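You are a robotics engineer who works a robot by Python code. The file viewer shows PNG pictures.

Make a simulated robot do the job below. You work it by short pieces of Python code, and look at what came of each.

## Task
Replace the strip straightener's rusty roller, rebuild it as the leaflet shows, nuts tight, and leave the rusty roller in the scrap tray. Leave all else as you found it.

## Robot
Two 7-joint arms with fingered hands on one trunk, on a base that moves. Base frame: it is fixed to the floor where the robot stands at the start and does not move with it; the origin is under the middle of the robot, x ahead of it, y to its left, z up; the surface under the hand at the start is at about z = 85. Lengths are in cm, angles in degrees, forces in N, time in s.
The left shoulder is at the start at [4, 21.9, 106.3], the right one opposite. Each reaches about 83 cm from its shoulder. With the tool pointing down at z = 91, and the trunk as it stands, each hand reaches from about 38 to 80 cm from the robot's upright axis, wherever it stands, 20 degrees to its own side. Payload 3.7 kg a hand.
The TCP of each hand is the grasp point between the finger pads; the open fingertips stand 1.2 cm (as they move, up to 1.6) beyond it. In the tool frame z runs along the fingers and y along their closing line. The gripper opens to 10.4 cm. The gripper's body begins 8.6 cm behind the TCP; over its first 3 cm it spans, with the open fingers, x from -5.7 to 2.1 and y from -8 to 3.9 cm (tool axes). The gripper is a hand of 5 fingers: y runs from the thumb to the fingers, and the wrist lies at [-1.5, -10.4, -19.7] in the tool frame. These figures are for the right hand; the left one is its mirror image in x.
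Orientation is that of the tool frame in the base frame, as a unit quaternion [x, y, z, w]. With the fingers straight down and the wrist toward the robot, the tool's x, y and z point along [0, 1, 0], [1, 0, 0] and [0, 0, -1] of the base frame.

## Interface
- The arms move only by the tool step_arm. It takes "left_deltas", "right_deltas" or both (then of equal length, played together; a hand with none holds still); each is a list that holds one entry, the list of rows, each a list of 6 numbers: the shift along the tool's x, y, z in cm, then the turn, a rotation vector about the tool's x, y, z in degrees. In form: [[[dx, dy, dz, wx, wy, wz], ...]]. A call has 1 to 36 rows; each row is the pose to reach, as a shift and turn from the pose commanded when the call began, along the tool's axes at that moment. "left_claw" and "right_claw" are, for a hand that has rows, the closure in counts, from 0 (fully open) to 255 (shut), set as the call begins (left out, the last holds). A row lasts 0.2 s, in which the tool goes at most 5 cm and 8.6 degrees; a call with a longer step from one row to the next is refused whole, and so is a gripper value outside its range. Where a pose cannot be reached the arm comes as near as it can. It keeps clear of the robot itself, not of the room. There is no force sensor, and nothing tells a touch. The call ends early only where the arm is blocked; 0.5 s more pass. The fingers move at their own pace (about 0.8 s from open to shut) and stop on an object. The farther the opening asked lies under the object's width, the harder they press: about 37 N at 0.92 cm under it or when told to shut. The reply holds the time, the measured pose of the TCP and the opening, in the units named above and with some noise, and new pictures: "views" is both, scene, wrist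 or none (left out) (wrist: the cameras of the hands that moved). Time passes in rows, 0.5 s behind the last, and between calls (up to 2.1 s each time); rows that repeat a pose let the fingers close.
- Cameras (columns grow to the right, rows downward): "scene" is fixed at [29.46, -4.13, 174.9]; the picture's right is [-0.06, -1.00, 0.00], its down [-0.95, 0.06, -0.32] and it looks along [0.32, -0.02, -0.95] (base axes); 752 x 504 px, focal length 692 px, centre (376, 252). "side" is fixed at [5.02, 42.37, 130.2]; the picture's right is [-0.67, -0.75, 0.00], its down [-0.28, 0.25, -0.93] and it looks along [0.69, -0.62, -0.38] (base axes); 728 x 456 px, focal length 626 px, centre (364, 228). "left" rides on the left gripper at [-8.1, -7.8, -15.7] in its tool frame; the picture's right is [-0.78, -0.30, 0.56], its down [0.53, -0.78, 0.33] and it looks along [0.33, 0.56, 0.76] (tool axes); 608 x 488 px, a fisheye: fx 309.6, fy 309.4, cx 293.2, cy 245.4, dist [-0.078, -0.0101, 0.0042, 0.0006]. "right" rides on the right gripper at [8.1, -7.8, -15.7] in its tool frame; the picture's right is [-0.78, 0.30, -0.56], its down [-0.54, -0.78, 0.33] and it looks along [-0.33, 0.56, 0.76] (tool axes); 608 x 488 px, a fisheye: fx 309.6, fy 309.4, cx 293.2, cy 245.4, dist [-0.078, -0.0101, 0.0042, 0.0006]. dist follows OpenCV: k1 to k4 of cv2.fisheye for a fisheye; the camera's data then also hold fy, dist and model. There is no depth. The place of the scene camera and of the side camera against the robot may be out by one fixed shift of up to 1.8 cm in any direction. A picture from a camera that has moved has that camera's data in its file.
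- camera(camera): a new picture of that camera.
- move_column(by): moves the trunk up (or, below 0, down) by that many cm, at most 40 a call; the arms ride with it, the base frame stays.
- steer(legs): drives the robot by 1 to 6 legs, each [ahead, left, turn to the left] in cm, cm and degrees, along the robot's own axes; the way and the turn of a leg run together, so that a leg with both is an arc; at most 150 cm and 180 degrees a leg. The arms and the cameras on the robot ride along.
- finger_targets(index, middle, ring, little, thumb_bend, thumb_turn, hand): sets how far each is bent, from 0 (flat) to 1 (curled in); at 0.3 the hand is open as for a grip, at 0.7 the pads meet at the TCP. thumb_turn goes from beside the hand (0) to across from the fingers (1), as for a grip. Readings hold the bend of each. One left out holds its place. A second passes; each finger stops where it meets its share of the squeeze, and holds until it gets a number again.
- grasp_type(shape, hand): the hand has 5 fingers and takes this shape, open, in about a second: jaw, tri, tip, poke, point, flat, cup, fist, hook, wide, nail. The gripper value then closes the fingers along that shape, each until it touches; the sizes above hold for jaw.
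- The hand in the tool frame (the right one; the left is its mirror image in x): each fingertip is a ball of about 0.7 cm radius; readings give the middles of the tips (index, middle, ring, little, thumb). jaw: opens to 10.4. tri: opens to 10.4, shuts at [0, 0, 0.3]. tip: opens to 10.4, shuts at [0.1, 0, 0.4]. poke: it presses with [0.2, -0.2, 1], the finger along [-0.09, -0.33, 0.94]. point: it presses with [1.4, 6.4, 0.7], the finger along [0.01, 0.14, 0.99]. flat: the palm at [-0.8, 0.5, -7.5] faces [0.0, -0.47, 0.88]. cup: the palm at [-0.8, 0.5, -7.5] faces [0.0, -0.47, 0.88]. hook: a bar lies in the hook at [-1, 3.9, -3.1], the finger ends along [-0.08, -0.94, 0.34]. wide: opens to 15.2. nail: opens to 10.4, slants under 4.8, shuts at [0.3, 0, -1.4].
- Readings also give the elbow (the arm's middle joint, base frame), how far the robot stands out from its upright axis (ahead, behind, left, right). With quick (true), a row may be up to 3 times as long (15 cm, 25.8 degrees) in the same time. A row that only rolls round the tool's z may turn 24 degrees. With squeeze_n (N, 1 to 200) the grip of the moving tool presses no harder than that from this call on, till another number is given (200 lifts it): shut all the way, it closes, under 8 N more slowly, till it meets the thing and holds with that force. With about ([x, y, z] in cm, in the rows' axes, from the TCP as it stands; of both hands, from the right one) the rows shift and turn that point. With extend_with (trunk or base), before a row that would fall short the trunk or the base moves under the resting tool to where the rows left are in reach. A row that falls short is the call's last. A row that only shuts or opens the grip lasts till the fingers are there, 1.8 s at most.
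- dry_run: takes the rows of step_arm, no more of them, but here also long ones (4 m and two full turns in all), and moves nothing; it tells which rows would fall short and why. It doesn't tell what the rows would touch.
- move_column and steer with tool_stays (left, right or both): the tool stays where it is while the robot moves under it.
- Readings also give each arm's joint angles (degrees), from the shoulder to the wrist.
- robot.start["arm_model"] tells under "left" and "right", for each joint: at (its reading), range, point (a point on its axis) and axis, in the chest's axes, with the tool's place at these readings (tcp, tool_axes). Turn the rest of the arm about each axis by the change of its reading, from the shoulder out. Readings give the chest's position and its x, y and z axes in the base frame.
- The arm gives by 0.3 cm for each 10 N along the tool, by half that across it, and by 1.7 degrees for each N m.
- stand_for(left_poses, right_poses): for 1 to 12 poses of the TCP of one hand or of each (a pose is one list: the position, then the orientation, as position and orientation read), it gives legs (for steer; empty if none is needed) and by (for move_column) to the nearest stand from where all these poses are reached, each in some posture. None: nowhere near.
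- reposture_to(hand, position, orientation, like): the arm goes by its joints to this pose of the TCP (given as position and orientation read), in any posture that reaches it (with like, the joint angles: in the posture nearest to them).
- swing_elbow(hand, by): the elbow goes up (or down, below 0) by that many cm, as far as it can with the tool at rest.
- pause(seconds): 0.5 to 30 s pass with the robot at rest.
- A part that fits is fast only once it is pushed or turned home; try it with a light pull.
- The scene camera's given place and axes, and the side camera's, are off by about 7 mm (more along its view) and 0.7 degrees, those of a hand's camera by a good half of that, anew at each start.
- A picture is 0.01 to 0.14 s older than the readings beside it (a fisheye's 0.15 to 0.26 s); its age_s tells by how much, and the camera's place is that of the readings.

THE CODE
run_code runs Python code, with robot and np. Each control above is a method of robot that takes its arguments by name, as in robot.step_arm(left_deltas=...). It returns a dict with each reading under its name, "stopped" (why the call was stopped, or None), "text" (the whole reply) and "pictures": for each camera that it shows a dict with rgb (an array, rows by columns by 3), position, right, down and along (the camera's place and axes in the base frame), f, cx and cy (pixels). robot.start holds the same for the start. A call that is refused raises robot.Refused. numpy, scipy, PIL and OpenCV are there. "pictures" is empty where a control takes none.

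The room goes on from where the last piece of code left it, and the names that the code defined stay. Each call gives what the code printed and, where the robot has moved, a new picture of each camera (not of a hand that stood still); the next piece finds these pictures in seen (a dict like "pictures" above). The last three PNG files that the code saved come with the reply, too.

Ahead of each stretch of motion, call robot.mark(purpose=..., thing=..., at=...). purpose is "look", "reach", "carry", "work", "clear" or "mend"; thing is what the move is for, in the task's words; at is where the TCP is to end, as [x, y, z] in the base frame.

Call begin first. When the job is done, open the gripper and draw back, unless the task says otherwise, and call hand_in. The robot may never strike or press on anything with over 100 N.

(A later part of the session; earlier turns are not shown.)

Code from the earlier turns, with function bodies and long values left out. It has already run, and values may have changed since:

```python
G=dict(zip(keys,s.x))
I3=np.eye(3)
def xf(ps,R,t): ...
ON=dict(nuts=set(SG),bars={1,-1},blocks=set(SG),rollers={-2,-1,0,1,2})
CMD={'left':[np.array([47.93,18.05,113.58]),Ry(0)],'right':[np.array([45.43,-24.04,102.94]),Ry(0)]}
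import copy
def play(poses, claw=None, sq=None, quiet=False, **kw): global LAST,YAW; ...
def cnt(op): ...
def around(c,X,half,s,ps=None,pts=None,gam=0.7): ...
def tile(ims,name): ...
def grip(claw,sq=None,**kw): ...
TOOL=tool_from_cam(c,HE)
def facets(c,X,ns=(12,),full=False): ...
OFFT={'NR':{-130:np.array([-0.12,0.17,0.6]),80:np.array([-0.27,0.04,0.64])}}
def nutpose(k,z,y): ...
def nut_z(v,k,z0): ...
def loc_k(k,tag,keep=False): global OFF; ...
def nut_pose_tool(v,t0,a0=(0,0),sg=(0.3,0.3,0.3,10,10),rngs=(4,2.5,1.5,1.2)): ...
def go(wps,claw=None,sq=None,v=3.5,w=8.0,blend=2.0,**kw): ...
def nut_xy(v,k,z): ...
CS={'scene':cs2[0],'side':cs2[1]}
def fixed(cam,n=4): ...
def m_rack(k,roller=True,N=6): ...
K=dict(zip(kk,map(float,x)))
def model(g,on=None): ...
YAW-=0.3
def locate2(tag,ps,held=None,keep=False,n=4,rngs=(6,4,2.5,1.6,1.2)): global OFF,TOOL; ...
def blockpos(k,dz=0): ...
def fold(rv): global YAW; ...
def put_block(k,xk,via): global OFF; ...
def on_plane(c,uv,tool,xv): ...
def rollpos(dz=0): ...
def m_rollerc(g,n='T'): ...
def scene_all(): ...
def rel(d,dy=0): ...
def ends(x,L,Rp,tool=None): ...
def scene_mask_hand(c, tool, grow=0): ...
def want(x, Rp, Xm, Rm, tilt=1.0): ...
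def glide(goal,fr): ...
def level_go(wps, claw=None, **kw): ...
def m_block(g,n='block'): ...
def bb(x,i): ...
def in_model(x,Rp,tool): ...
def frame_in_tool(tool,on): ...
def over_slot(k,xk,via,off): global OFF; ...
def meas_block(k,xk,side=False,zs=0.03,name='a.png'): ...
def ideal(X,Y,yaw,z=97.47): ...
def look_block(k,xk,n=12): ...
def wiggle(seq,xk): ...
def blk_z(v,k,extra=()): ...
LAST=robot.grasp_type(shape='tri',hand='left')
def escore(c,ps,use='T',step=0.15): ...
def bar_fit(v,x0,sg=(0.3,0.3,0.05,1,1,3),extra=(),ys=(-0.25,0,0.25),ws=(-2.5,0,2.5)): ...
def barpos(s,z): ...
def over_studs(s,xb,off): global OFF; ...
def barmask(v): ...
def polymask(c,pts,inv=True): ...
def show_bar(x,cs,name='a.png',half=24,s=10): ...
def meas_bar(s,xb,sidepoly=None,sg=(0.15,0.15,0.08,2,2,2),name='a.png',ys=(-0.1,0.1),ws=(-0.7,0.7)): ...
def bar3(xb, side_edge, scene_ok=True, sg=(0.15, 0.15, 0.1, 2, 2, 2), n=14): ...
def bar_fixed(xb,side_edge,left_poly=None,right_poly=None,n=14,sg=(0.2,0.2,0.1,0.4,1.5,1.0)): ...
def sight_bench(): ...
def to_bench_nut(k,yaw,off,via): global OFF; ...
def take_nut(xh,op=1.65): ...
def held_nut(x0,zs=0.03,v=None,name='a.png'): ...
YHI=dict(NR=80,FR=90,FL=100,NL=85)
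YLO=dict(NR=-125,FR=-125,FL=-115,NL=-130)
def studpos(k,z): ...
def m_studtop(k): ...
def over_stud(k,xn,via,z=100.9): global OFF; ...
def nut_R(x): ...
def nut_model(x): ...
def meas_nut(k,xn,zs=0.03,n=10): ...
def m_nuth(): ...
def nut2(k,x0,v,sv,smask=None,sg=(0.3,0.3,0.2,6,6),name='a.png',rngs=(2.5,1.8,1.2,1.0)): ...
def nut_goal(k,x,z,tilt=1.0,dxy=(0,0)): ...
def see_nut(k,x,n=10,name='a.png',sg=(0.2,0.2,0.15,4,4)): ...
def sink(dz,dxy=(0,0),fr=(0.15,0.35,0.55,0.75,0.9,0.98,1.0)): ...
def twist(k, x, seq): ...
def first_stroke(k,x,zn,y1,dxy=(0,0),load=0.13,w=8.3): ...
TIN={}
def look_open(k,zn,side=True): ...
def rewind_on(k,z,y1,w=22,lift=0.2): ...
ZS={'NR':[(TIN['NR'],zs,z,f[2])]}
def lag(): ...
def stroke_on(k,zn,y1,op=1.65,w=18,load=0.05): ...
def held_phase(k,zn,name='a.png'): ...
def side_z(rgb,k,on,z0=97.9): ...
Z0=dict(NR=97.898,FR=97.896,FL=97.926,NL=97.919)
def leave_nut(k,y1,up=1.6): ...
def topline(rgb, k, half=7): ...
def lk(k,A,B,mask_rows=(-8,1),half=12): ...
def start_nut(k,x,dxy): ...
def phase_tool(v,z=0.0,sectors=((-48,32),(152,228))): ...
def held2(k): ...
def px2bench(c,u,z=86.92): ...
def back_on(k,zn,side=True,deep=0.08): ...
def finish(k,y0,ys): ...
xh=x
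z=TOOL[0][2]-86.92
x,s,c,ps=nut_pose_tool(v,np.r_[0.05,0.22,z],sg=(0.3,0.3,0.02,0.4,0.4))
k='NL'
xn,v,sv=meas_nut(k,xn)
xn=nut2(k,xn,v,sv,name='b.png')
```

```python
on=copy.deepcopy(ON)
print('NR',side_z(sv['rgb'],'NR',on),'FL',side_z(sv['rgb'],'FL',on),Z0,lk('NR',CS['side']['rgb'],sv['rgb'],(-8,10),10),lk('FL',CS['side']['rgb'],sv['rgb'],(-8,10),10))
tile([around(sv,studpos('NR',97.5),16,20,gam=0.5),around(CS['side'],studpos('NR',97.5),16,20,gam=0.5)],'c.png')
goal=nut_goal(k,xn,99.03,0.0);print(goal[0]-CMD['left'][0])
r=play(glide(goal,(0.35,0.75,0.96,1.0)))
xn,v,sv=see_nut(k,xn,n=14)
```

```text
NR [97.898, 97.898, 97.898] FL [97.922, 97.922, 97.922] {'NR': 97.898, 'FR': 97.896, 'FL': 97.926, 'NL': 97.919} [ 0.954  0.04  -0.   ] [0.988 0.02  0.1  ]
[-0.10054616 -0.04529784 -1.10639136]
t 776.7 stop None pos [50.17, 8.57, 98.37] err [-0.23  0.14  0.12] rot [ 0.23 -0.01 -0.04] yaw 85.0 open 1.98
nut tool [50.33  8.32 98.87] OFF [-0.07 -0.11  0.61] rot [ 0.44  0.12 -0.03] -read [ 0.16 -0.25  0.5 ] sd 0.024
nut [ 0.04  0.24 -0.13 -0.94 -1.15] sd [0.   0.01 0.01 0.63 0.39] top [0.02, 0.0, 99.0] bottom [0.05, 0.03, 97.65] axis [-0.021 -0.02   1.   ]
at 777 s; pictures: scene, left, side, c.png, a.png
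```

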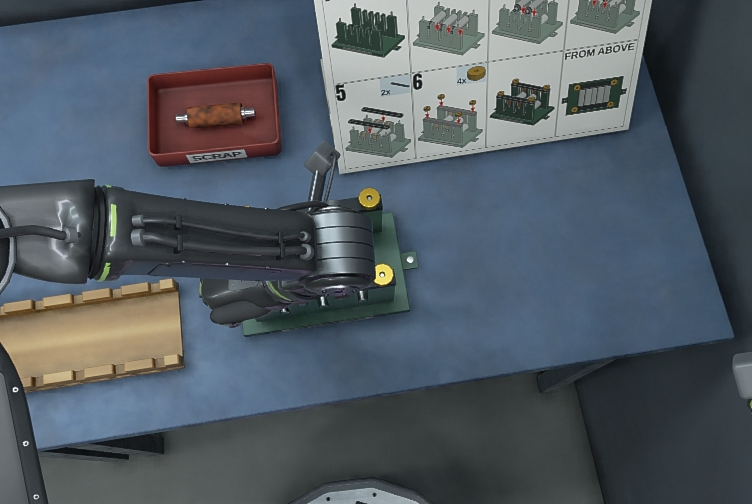

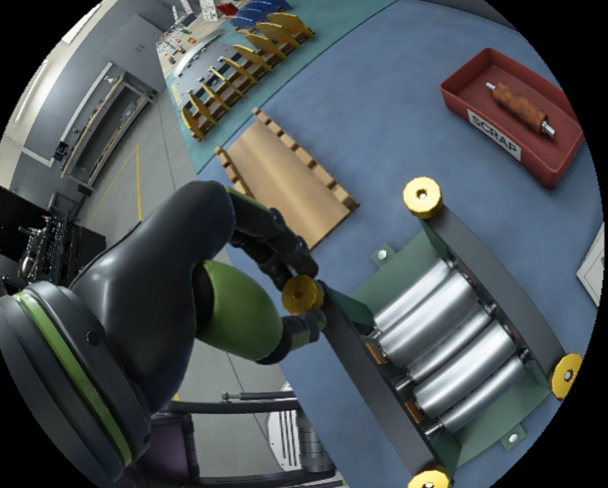

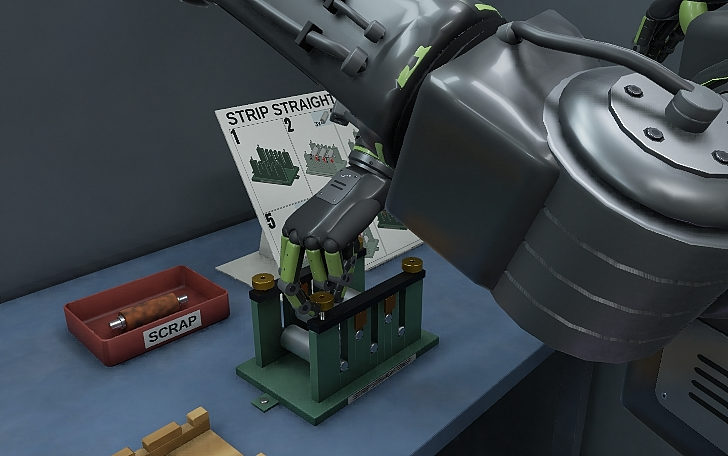

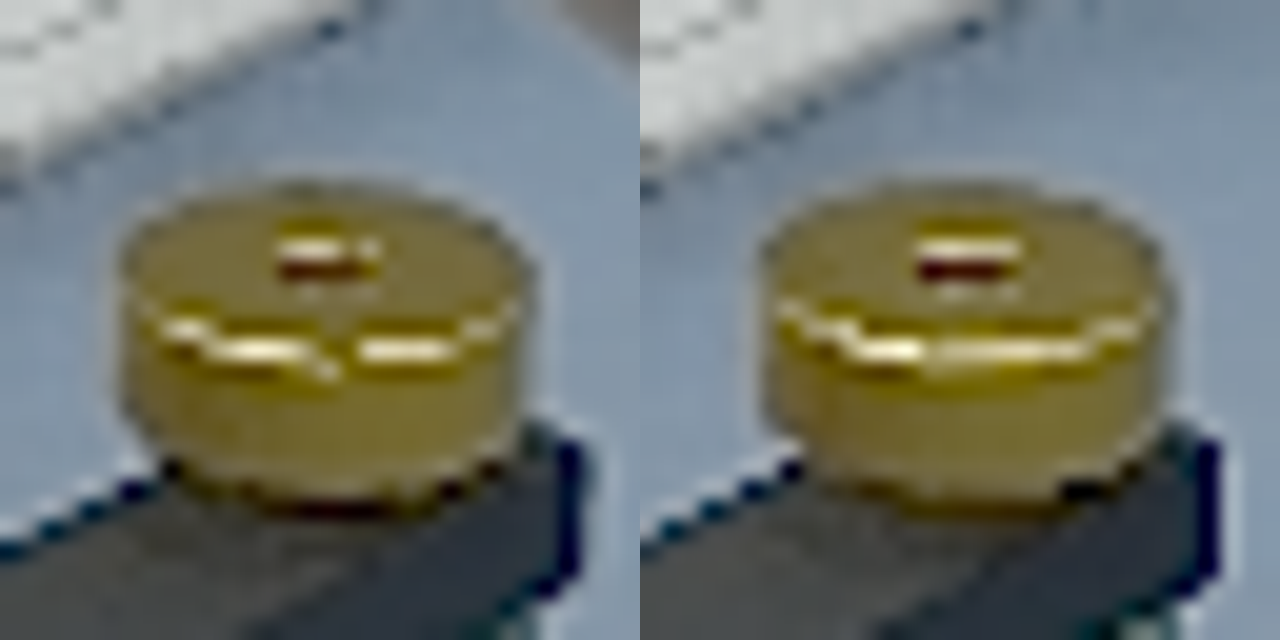

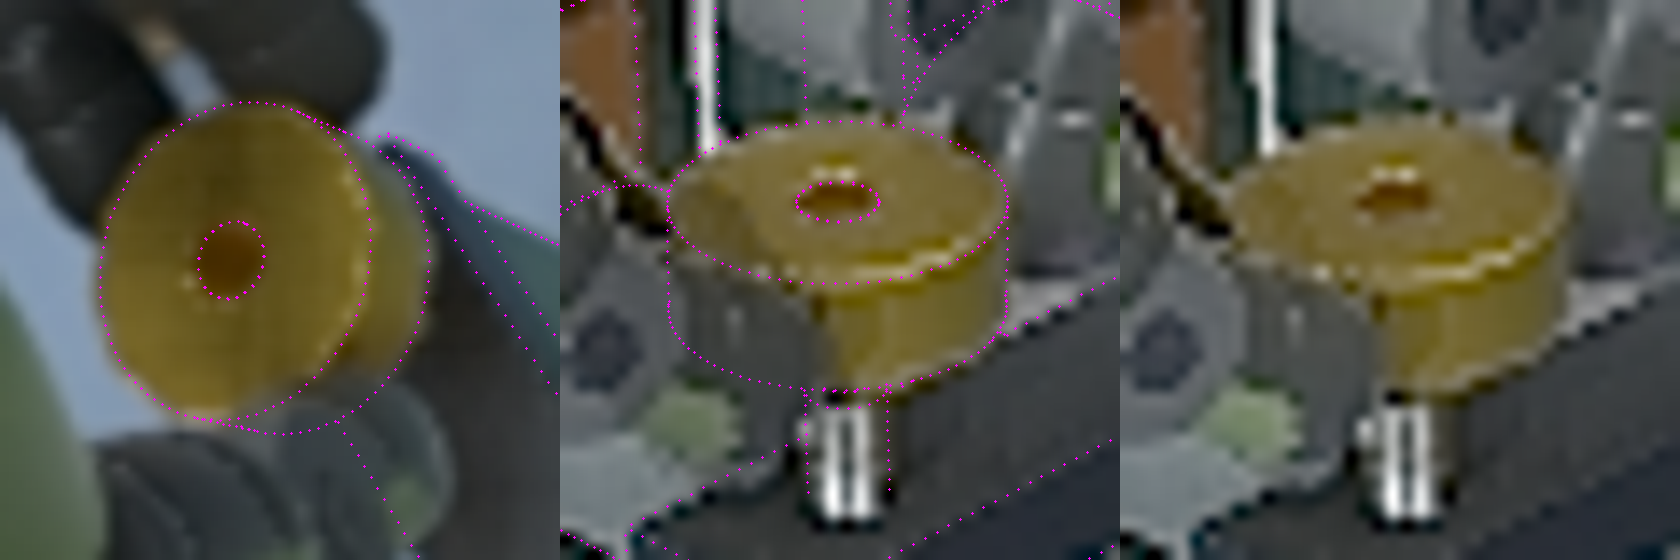

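```python
xn,v,sv=start_nut(k,xn,(-0.03,-0.02))
```

```text
t 778.5 stop None pos [50.2, 8.55, 97.87] err [-0.08  0.13  0.02] rot [0.25 0.06 0.34] yaw 64.9 open 1.99
nut tool [50.23  8.34 98.48] OFF [-0.05 -0.08  0.64] rot [0.36 0.29 0.28] -read [ 0.03 -0.21  0.61] sd 0.023
nut [ 0.07  0.26 -0.1  -0.1  -0.54] sd [0.   0.01 0.01 0.57 0.35] top [-0.01, 0.04, 98.58] bottom [0.0, 0.05, 97.24] axis [-0.005 -0.003  1.   ]
at 779 s; pictures: scene, left, side, a.png
```

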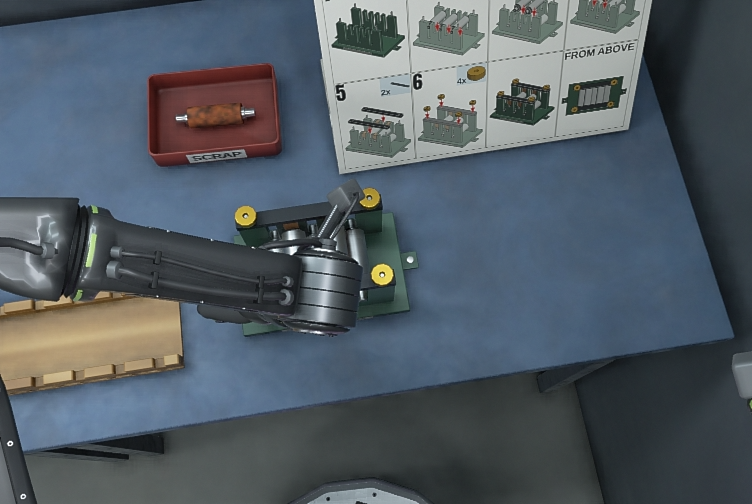

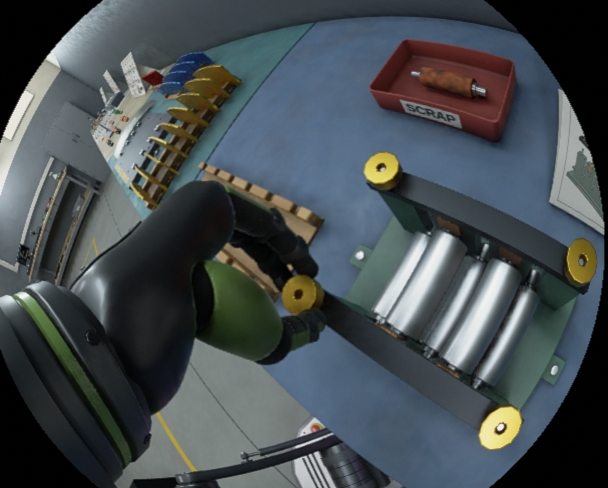

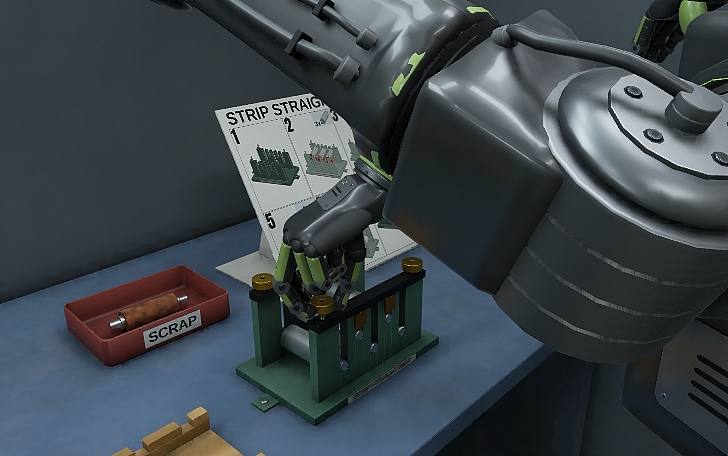

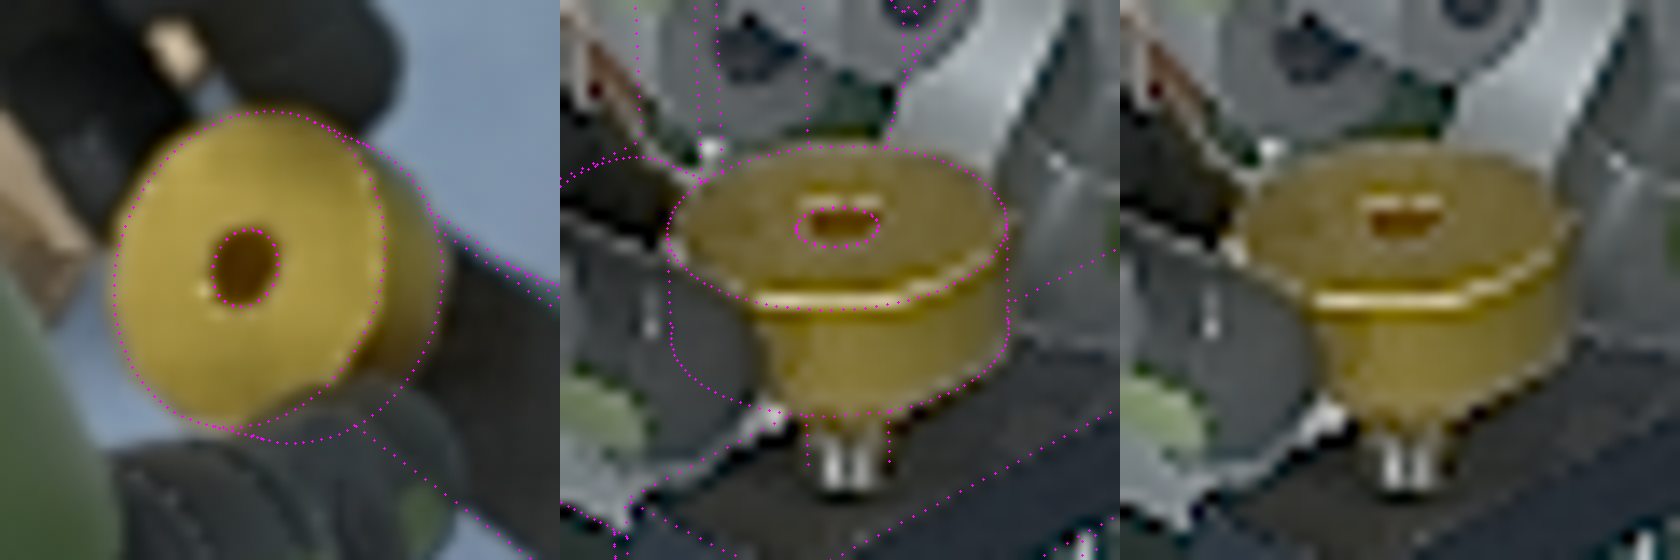

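```python
OFFT['NL'][85]=np.array([-0.08,-0.12,0.62])
robot.mark(purpose='work',thing='nut',at=[float(a) for a in CMD['left'][0]+[0,0,-0.4]])
TIN[k]=first_stroke(k,xn,98.58,YLO[k],(-0.03,-0.06),w=14)
v=loc_k(k,'end');print('nut z',nut_z(v,k,98.3),LAST['left_opening'],LAST['left_fingertips'],lag())
tile([around(v['fit'],studpos(k,98.3),40,7.5,xf(m_nuth(),I3,studpos(k,98.3)))],'a.png')
```

```text
t 782.4 stop None pos [50.33, 8.91, 97.55] err [-0.1   0.04  0.12] rot [-0.25 -0.03  0.01] yaw -130.0 open 2.02
end tool [50.48  8.78 98.09] OFF [ 0.05 -0.09  0.66] rot [-0.23  0.37  0.51] -read [ 0.15 -0.13  0.54] sd 0.054
nut z 98.33616508485737 2.02 [[-0.87, 1.7, 0.28], [0.89, 1.79, 0.49], [2.51, -0.5, -6.54], [3.72, -0.6, -7.13], [0.17, -1.47, 0.24]] 0.01421201658700376
at 782 s; pictures: scene, left, side, a.png
```

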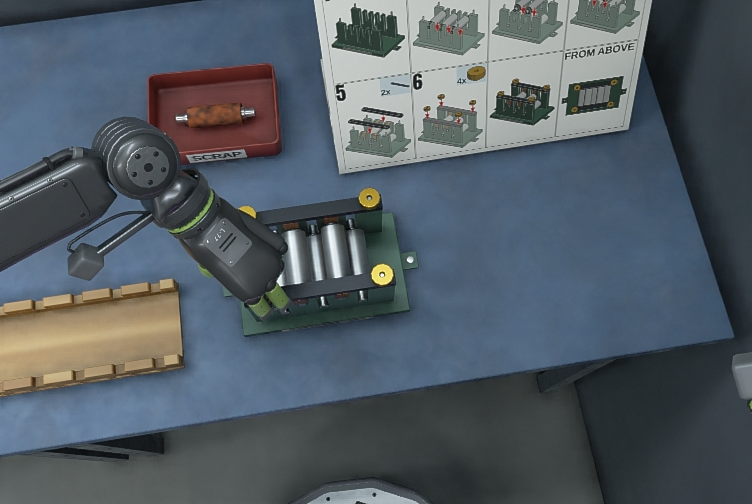

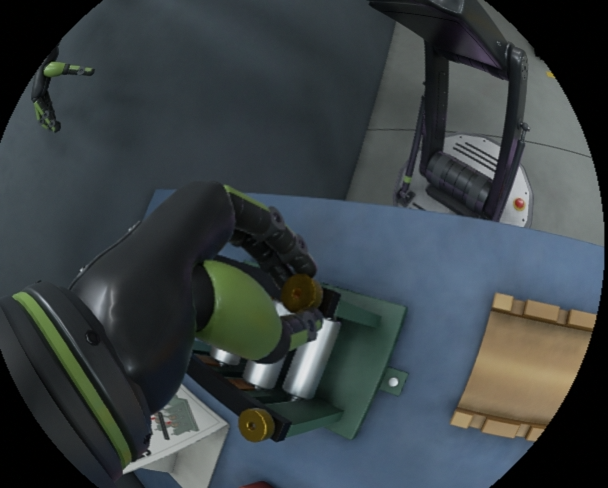

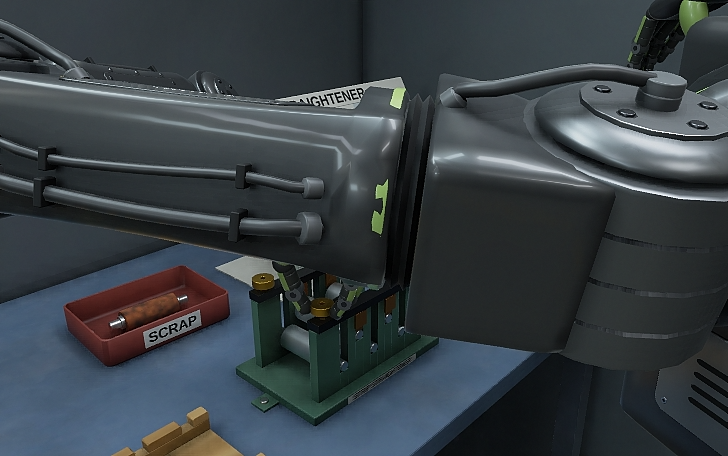

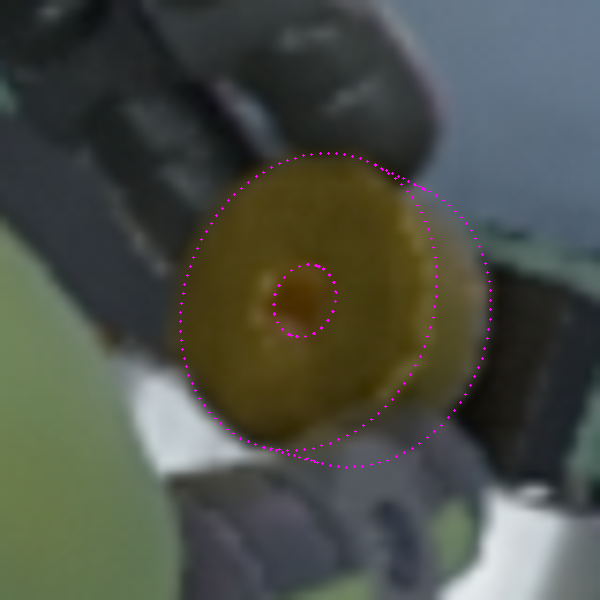

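```python
r=play(rewind_on(k,98.2,YHI[k]),cnt(4.0))
z,zs,f=look_open(k,98.3); ZS[k]=[(TIN[k],zs,z,f[2])]
```

```text
t 786.9 stop None pos [50.42, 8.62, 97.74] err [-0.11  0.17  0.16] rot [ 0.46 -0.02  0.3 ] yaw 85.0 open 4.15
open tool [50.42  8.34 98.28] OFF [-0.1  -0.11  0.7 ] rot [0.64 0.09 0.21] -read [ 0.   -0.28  0.54] sd 0.023
  open: z hand 98.204 side 98.282 e [ 0.06 -0.03] facet (12, 0.0091, 6.4) elbow [44.05, 22.8, 133.2]
at 787 s; pictures: scene, left, side, a.png
```

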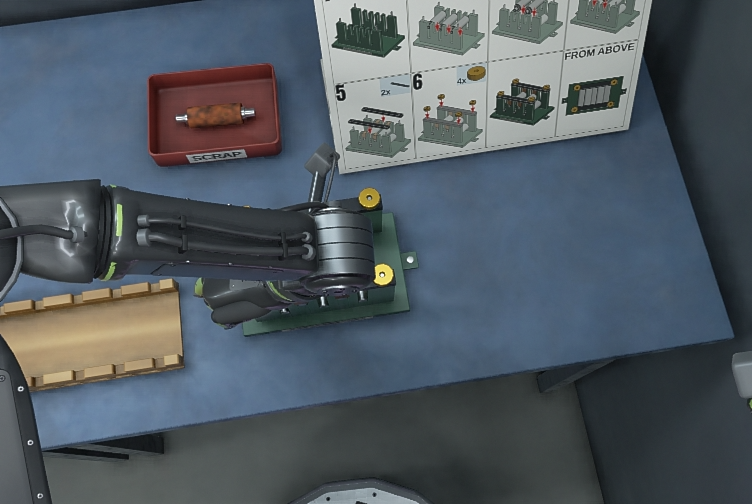

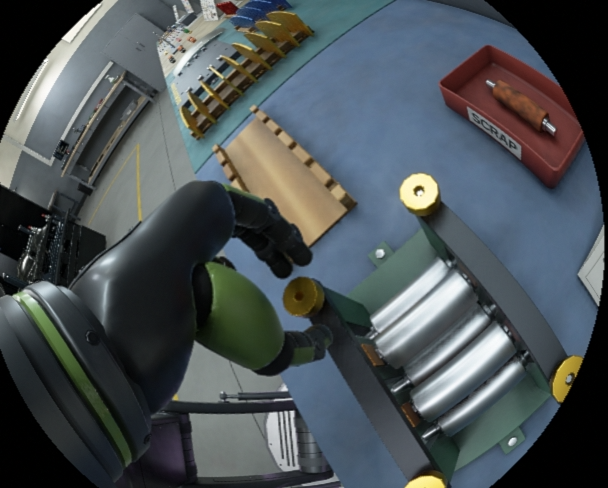

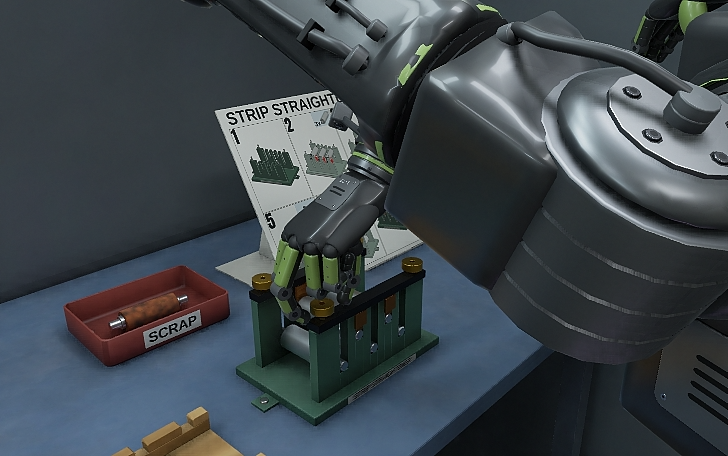

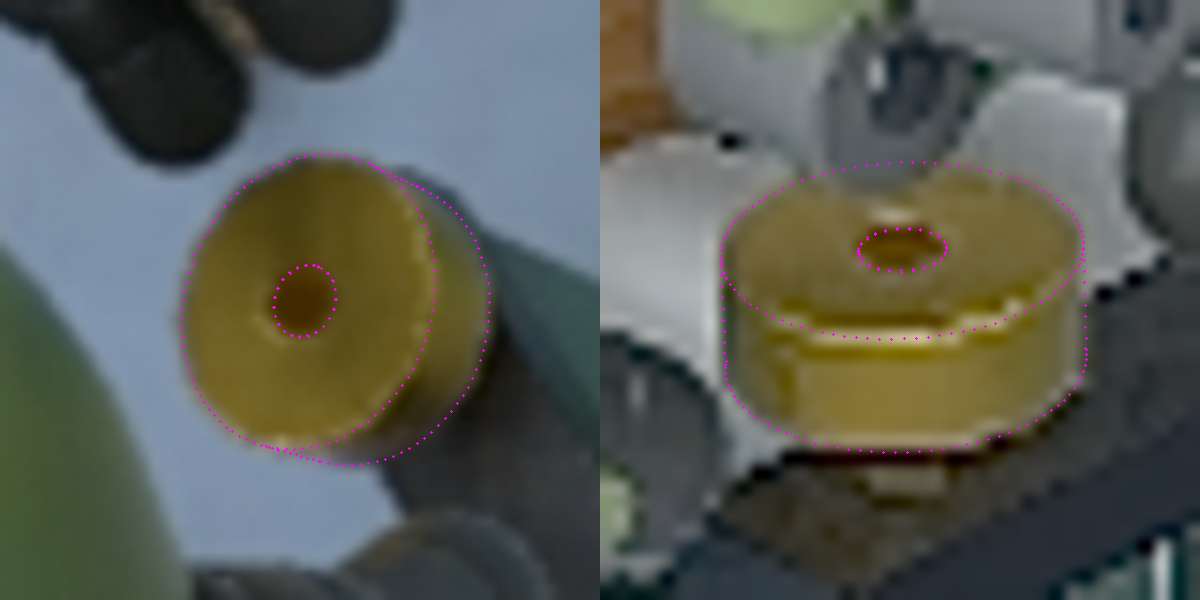

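```python
zn=98.27
for i in range(5):
    zn=stroke_on(k,zn,YLO[k],load=0.1); z,zs=back_on(k,zn)
    print('expected',round(zn,3))
    if zs>zn+0.055: break
print(ZS[k])
```

```text
turned 410 lag 0.12 err [-0.11  0.19  0.11] open 2.09 [[-0.91, 1.68, 0.21], [1.09, 1.75, 0.24], [0.08, -1.46, 0.22]]
open tool [50.5   8.38 98.05] OFF [-0.07 -0.05  0.61] rot [0.43 0.09 0.14] -read [-0.04 -0.32  0.45] sd 0.022
  open: z hand 98.136 side 98.201 e [ 0.05 -0.02] facet (12, 0.0228, 0.6) elbow [44.16, 23.1, 132.91]
  facet step error -0.8
expected 98.21
 turned 625 lag 0.01 err [-0.36  0.17  0.09] open 2.01 [[-0.92, 1.39, 0.27], [0.93, 1.79, 0.42], [-0.06, -1.46, 0.18]]
open tool [50.46  8.35 98.03] OFF [-0.1  -0.04  0.62] rot [ 0.55 -0.04  0.18] -read [-0.02 -0.18  0.71] sd 0.023
  open: z hand 98.082 side 98.155 e [ 0.05 -0.03] facet (12, 0.0064, 0.9) elbow [44.26, 22.25, 133.39]
  facet step error 5.3
expected 98.151
 turned 840 lag -0.35 err [-0.16  0.17  0.04] open 2.04 [[-0.88, 1.43, 0.33], [0.94, 1.83, 0.38], [-0.02, -1.47, 0.25]]
open tool [50.52  8.24 97.88] OFF [-0.07 -0.12  0.53] rot [0.41 0.07 0.27] -read [-0.01 -0.31  0.46] sd 0.022
  open: z hand 98.03 side 98.087 e [ 0.03 -0.04] facet (12, 0.0202, 16.0) elbow [44.41, 22.58, 132.97]
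  facet step error -9.9
expected 98.091
 turned 1055 lag 0.23 err [-0.24  0.37  0.04] open 2.01 [[-0.96, 1.35, 0.33], [0.75, 1.85, 0.48], [0.07, -1.43, 0.16]]
open tool [50.37  8.27 97.97] OFF [-0.19 -0.12  0.62] rot [ 0.56 -0.02 -0.25] -read [ 0.01 -0.33  0.47] sd 0.022
  open: z hand 97.979 side 98.02 e [ 0.05 -0.01] facet (12, 0.0252, 9.1) elbow [43.99, 22.57, 133.22]
  facet step error -1.9
expected 98.031
 turned 1270 lag 0.12 err [-0.03  0.14  0.13] open 1.98 [[-0.89, 1.53, 0.27], [0.86, 1.61, 0.44], [0.09, -1.56, 0.19]]
open tool [50.66  8.34 97.89] OFF [ 0.03 -0.08  0.63] rot [0.4  0.22 0.21] -read [ 0.09 -0.18  0.5 ] sd 0.021
  open: z hand 97.914 side 97.95 e [ 0.04 -0.01] facet (12, 0.0176, 4.6) elbow [44.55, 22.6, 132.52]
  facet step error 0.5
expected 97.971
[(194.95, np.float64(98.28190430668292), np.float64(98.20415882660367), 6.4), (np.float64(409.94999999999993), np.float64(98.20130029988862), np.float64(98.13551831597704), 0.6), (np.float64(624.9499999999999), np.float64(98.15533171557982), np.float64(98.0823480497197), 0.9), (np.float64(839.9499999999999), np.float64(98.08692402678459), np.float64(98.0297145090144), 16.0), (np.float64(1054.9499999999998), np.float64(98.0196484250312), np.float64(97.97878643870905), 9.1), (np.float64(1269.9499999999998), np.float64(97.95000268495814), np.float64(97.91398606517966), 4.6)]
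at 834 s; pictures: scene, side, a.png
```

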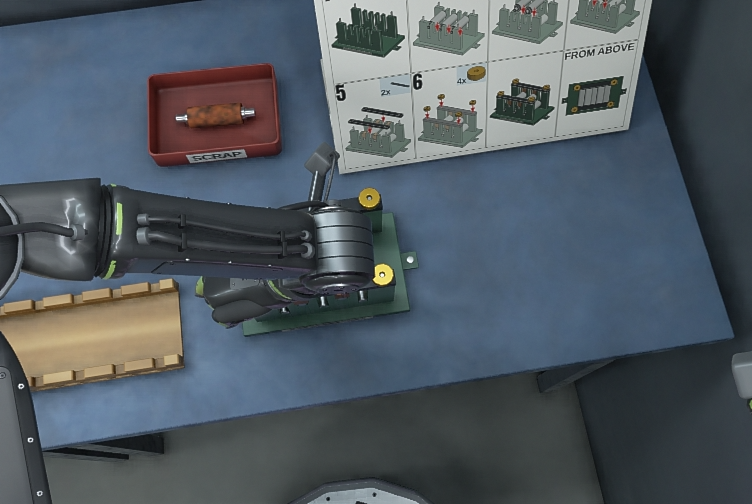

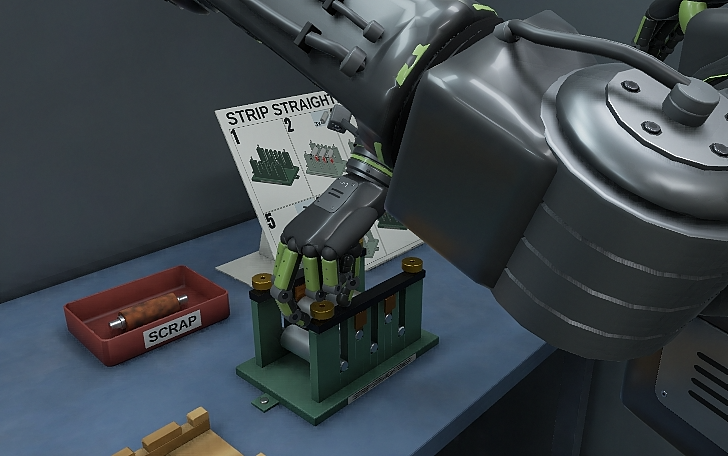

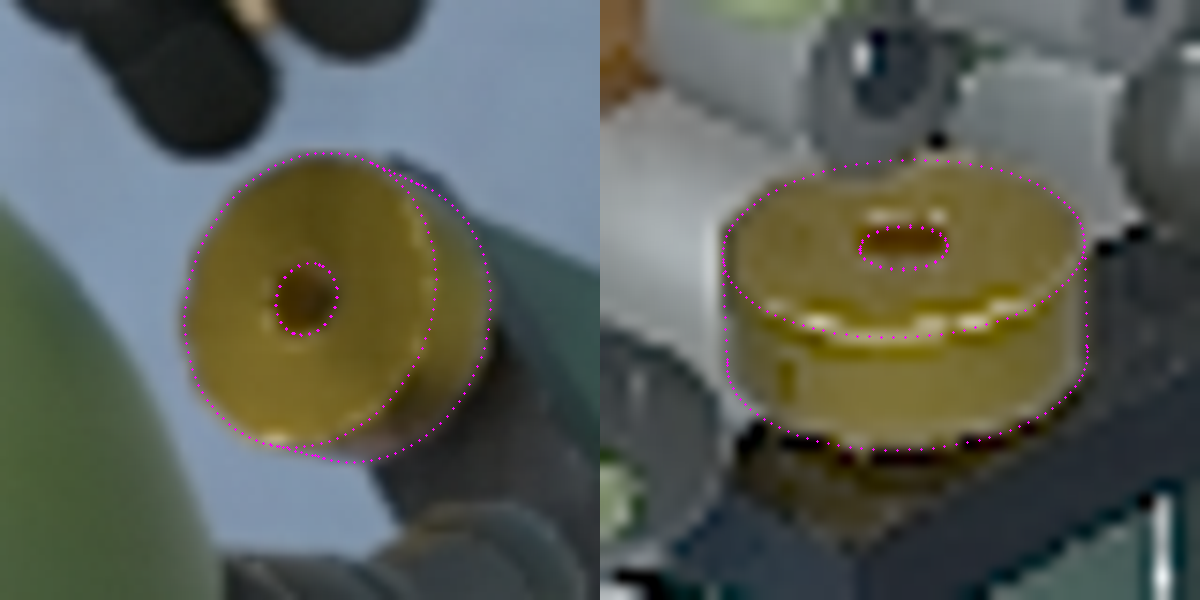

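```python
r=grip(cnt(1.4))
ims=[held2(k)]
zn=stroke_on(k,zn,YLO[k],op=None,w=16,load=0.08)
ims.append(held2(k))
sv=fixed('side',12);on=copy.deepcopy(ON);on['nuts']=set(on['nuts'])|{k}
print('side',side_z(sv['rgb'],k,on))
tile(ims+[around(sv,studpos(k,97.5),20,15,gam=0.5)],'a.png')
```

```text
t 835.4 stop None pos [50.67, 8.64, 97.37] err [0.04 0.23 0.11] rot [0.12 0.11 0.19] yaw 85.0 open 2.1
   tips [[-0.84, 1.4, 0.37], [0.9, 1.72, 0.27], [-0.21, -1.48, 0.18]]
  held: nut in tool [0.39 0.26] world phase by sector [(0.035, 29.9), (0.043, 6.9)] yaw mod 30 25.2
 turned 1485 lag 0.01 err [-0.39  0.14  0.21] open 1.78 [[-0.83, 1.27, 0.27], [0.98, 1.73, 0.42], [-0.05, -1.47, 0.3]]
  held: nut in tool [0.34 0.16] world phase by sector [(0.054, 9.7), (0.023, 29.1)] yaw mod 30 20.0
side [97.932, 97.931, 97.938]
Traceback (most recent call last):
  File "code186", line 7, in <module>
    tile(ims+[around(sv,studpos(k,97.5),20,15,gam=0.5)],'a.png')
    ~~~~^^^^^^^^^^^^^^^^^^^^^^^^^^^^^^^^^^^^^^^^^^^^^^^^^^^^^^^^
  File "code18", line 15, in tile
    def tile(ims,name): Image.fromarray(np.hstack(ims)).save(name)
                                        ~~~~~~~~~^^^^^
ValueError: all the input array dimensions except for the concatenation axis must match exactly, but along dimension 0, the array at index 0 has size 448 and the array at index 2 has size 600
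at 839 s; pictures: scene, left, side
```

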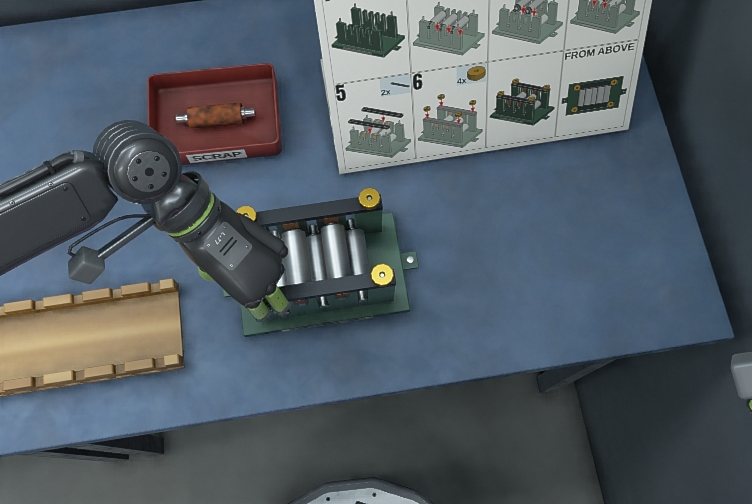

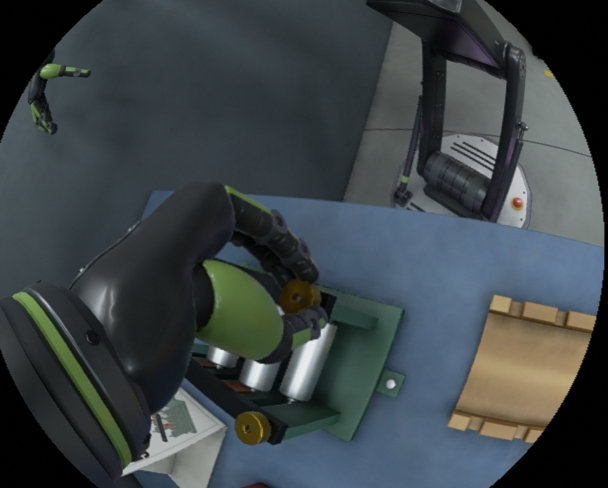

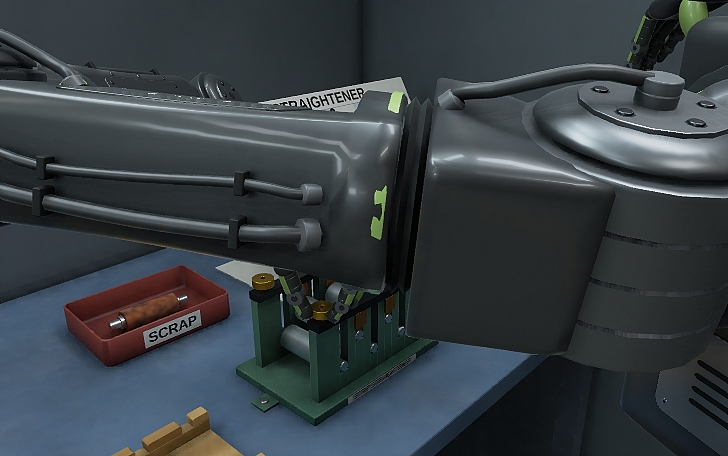

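```python
finish(k,40,(-10,))
```

```text
t 843.6 stop None pos [50.26, 8.45, 97.34] err [-0.05  0.11  0.16] rot [ 0.16 -0.2  -0.05] yaw 40.0 open 4.21
open tool [50.26  8.34 97.91] OFF [-0.05 -0.    0.73] rot [-0.06 -0.11  0.04] -read [ 0.   -0.11  0.57] sd 0.022
side [97.934, 97.934, 97.934] [(12, 0.0106, 24.9)] nut in tool [0.19 0.22 0.01]
t 844.9 stop None pos [50.24, 8.49, 97.34] err [-0.07  0.15  0.16] rot [ 0.16 -0.2  -0.05] yaw 40.0 open 1.82
   tips [[-0.86, 1.55, 0.26], [1.0, 1.59, 0.39], [-0.1, -1.57, 0.21]]
  held: nut in tool [0.17 0.29] world phase by sector [(0.011, 18.8), (0.028, 20.5)] yaw mod 30 9.9
 turned 1535 lag 0.34 err [0.01 0.17 0.1 ] open 1.81 [[-0.89, 1.55, 0.47], [1.03, 1.43, 0.4], [-0.44, -1.54, 0.22]]
  held: nut in tool [-0.02  0.26] world phase by sector [(0.032, 21.4), (0.021, 22.3)] yaw mod 30 20.3
at 847 s; pictures: scene, left, side, a.png
```

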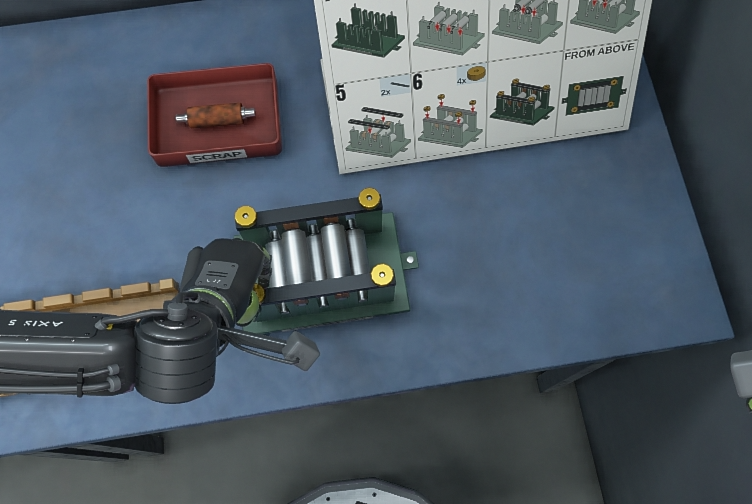

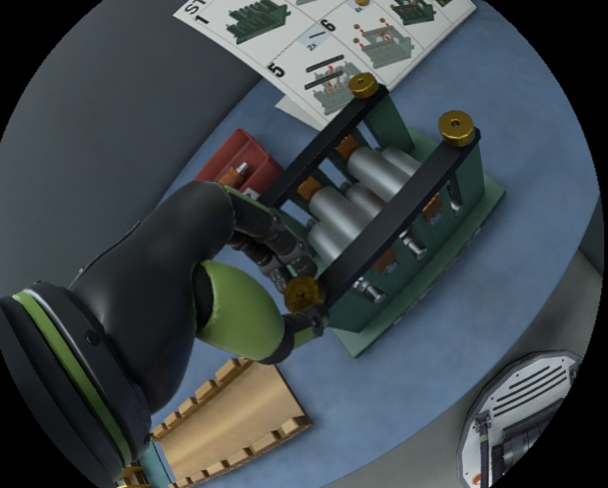

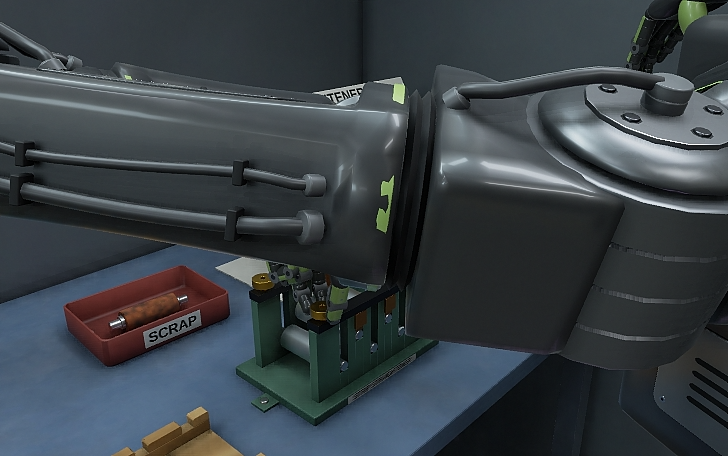

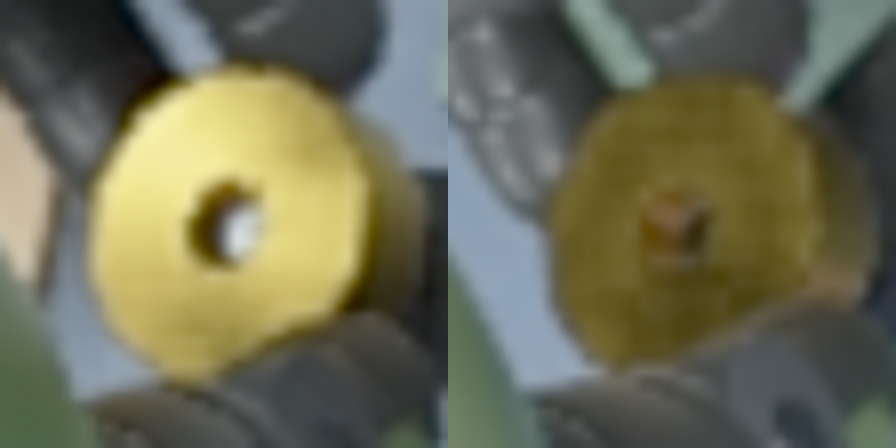

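```python
stroke_on(k,97.83,-28,op=None,w=15,load=0.0);im=held2(k)
sv=fixed('side',12);on=copy.deepcopy(ON);on['nuts']=set(on['nuts'])|{k}
print('side',side_z(sv['rgb'],k,on))
tile([im],'a.png')
```

```text
turned 1553 lag 0.1 err [-0.15  0.05 -0.01] open 1.81 [[-0.85, 1.51, 0.29], [1.03, 1.72, 0.4], [-0.29, -1.48, 0.2]]
  held: nut in tool [0.24 0.27] world phase by sector [(0.029, 6.1), (0.018, 13.2)] yaw mod 30 2.1
side [97.943, 97.943, 97.944]
at 848 s; pictures: scene, left, side, a.png
```

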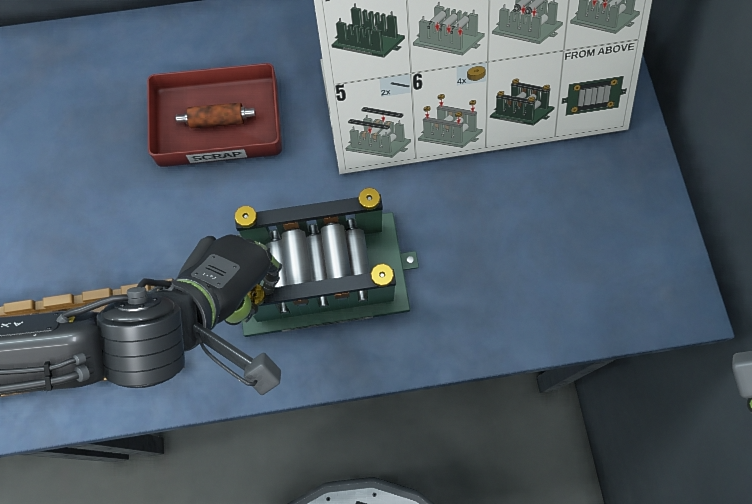

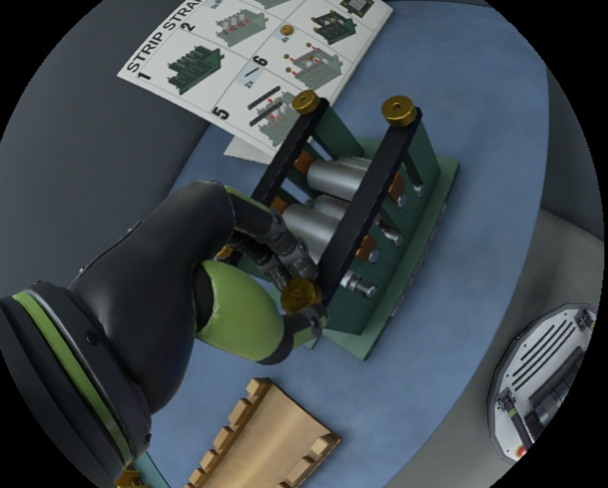

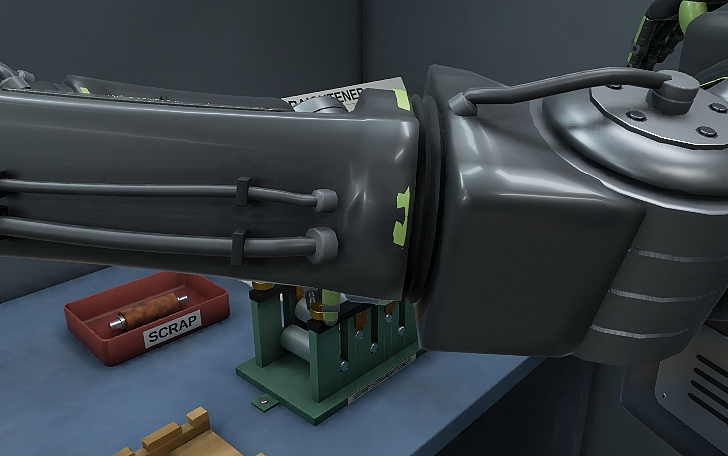

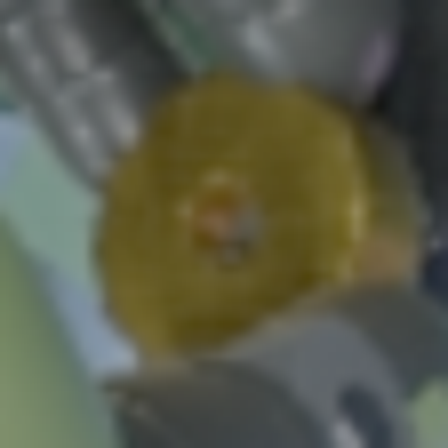

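```python
stroke_on(k,97.83,-73,op=None,w=15,load=0.0);im=held2(k)
sv=fixed('side',12);on=copy.deepcopy(ON);on['nuts']=set(on['nuts'])|{k}
print('side',side_z(sv['rgb'],k,on))
tile([im],'a.png')
```

```text
turned 1598 lag 0.02 err [ 0.56 -0.07  0.47] open 1.59 [[-0.81, 1.63, 0.37], [0.91, 1.17, 0.21], [1.0, 0.05, -0.52]]
  held: nut in tool [-0.1   0.25] world phase by sector [(0.052, 17.4), (0.108, 29.4)] yaw mod 30 17.0
side [97.943, 97.944, 97.944]
at 850 s; pictures: scene, left, side, a.png
```

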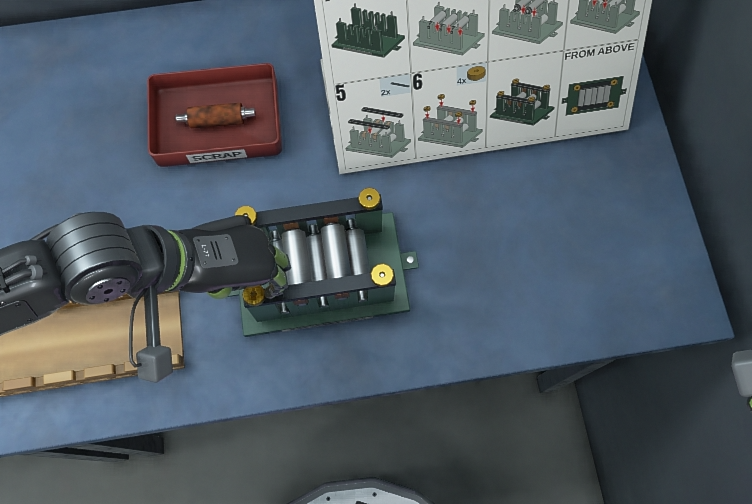

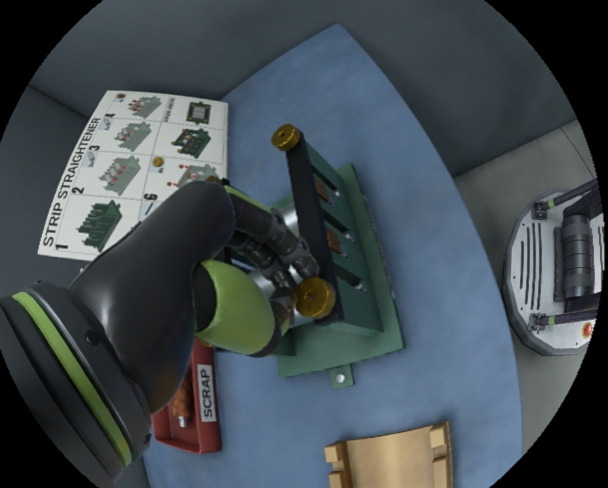

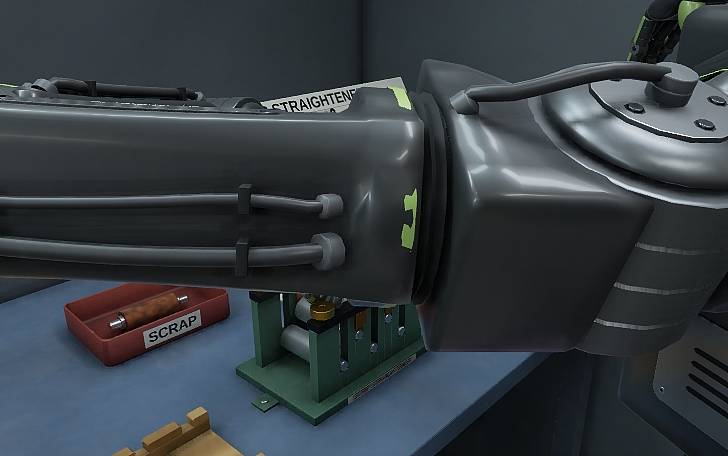

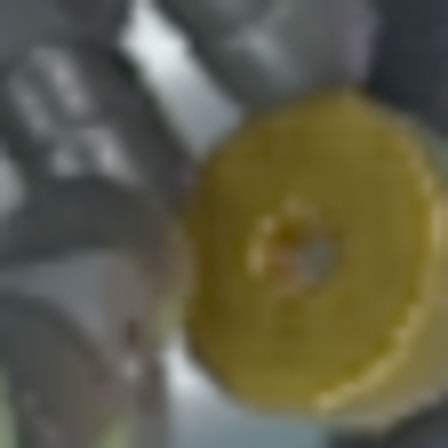

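```python
v=loc_k(k,'slip');e=nut_xy(v,k,97.9)
print('nut',e,'in tool',((e-TOOL[0])@TOOL[1]).round(2),facets(v['fit'],e))
print(LAST['left_fingertips'],LAST.get('left_finger_bends'),[kk for kk in LAST if kk.startswith('left')])
print('cmd',CMD['left'][0],'nominal',nutpose(k,97.83-0.03,YAW))
tile([around(v['fit'],e,60,6,xf(m_nuth(),I3,e))],'a.png')
```

```text
slip tool [50.17  8.81 96.94] OFF [ 0.07  0.07 -0.23] rot [-3.06 -0.01  0.72] -read [-0.49  0.14 -0.7 ] sd 0.083
nut [50.33235482  8.60514583 97.90004302] in tool [ 0.08  0.29 -0.95] [(12, 0.0334, 7.6)]
[[-0.81, 1.63, 0.37], [0.91, 1.17, 0.21], [2.47, -0.39, -6.44], [3.7, -0.55, -7.03], [1.0, 0.05, -0.52]] None ['left_position', 'left_orientation', 'left_opening', 'left_shape', 'left_bend', 'left_fingertips', 'left_joint angles', 'left_elbow', "left joints allow a turn about the tool's z of"]
cmd [50.09629441  8.74034229 97.16815011] nominal (array([50.09629441,  8.74034229, 97.18065011]), -73.0)
at 850 s; pictures: a.png
```

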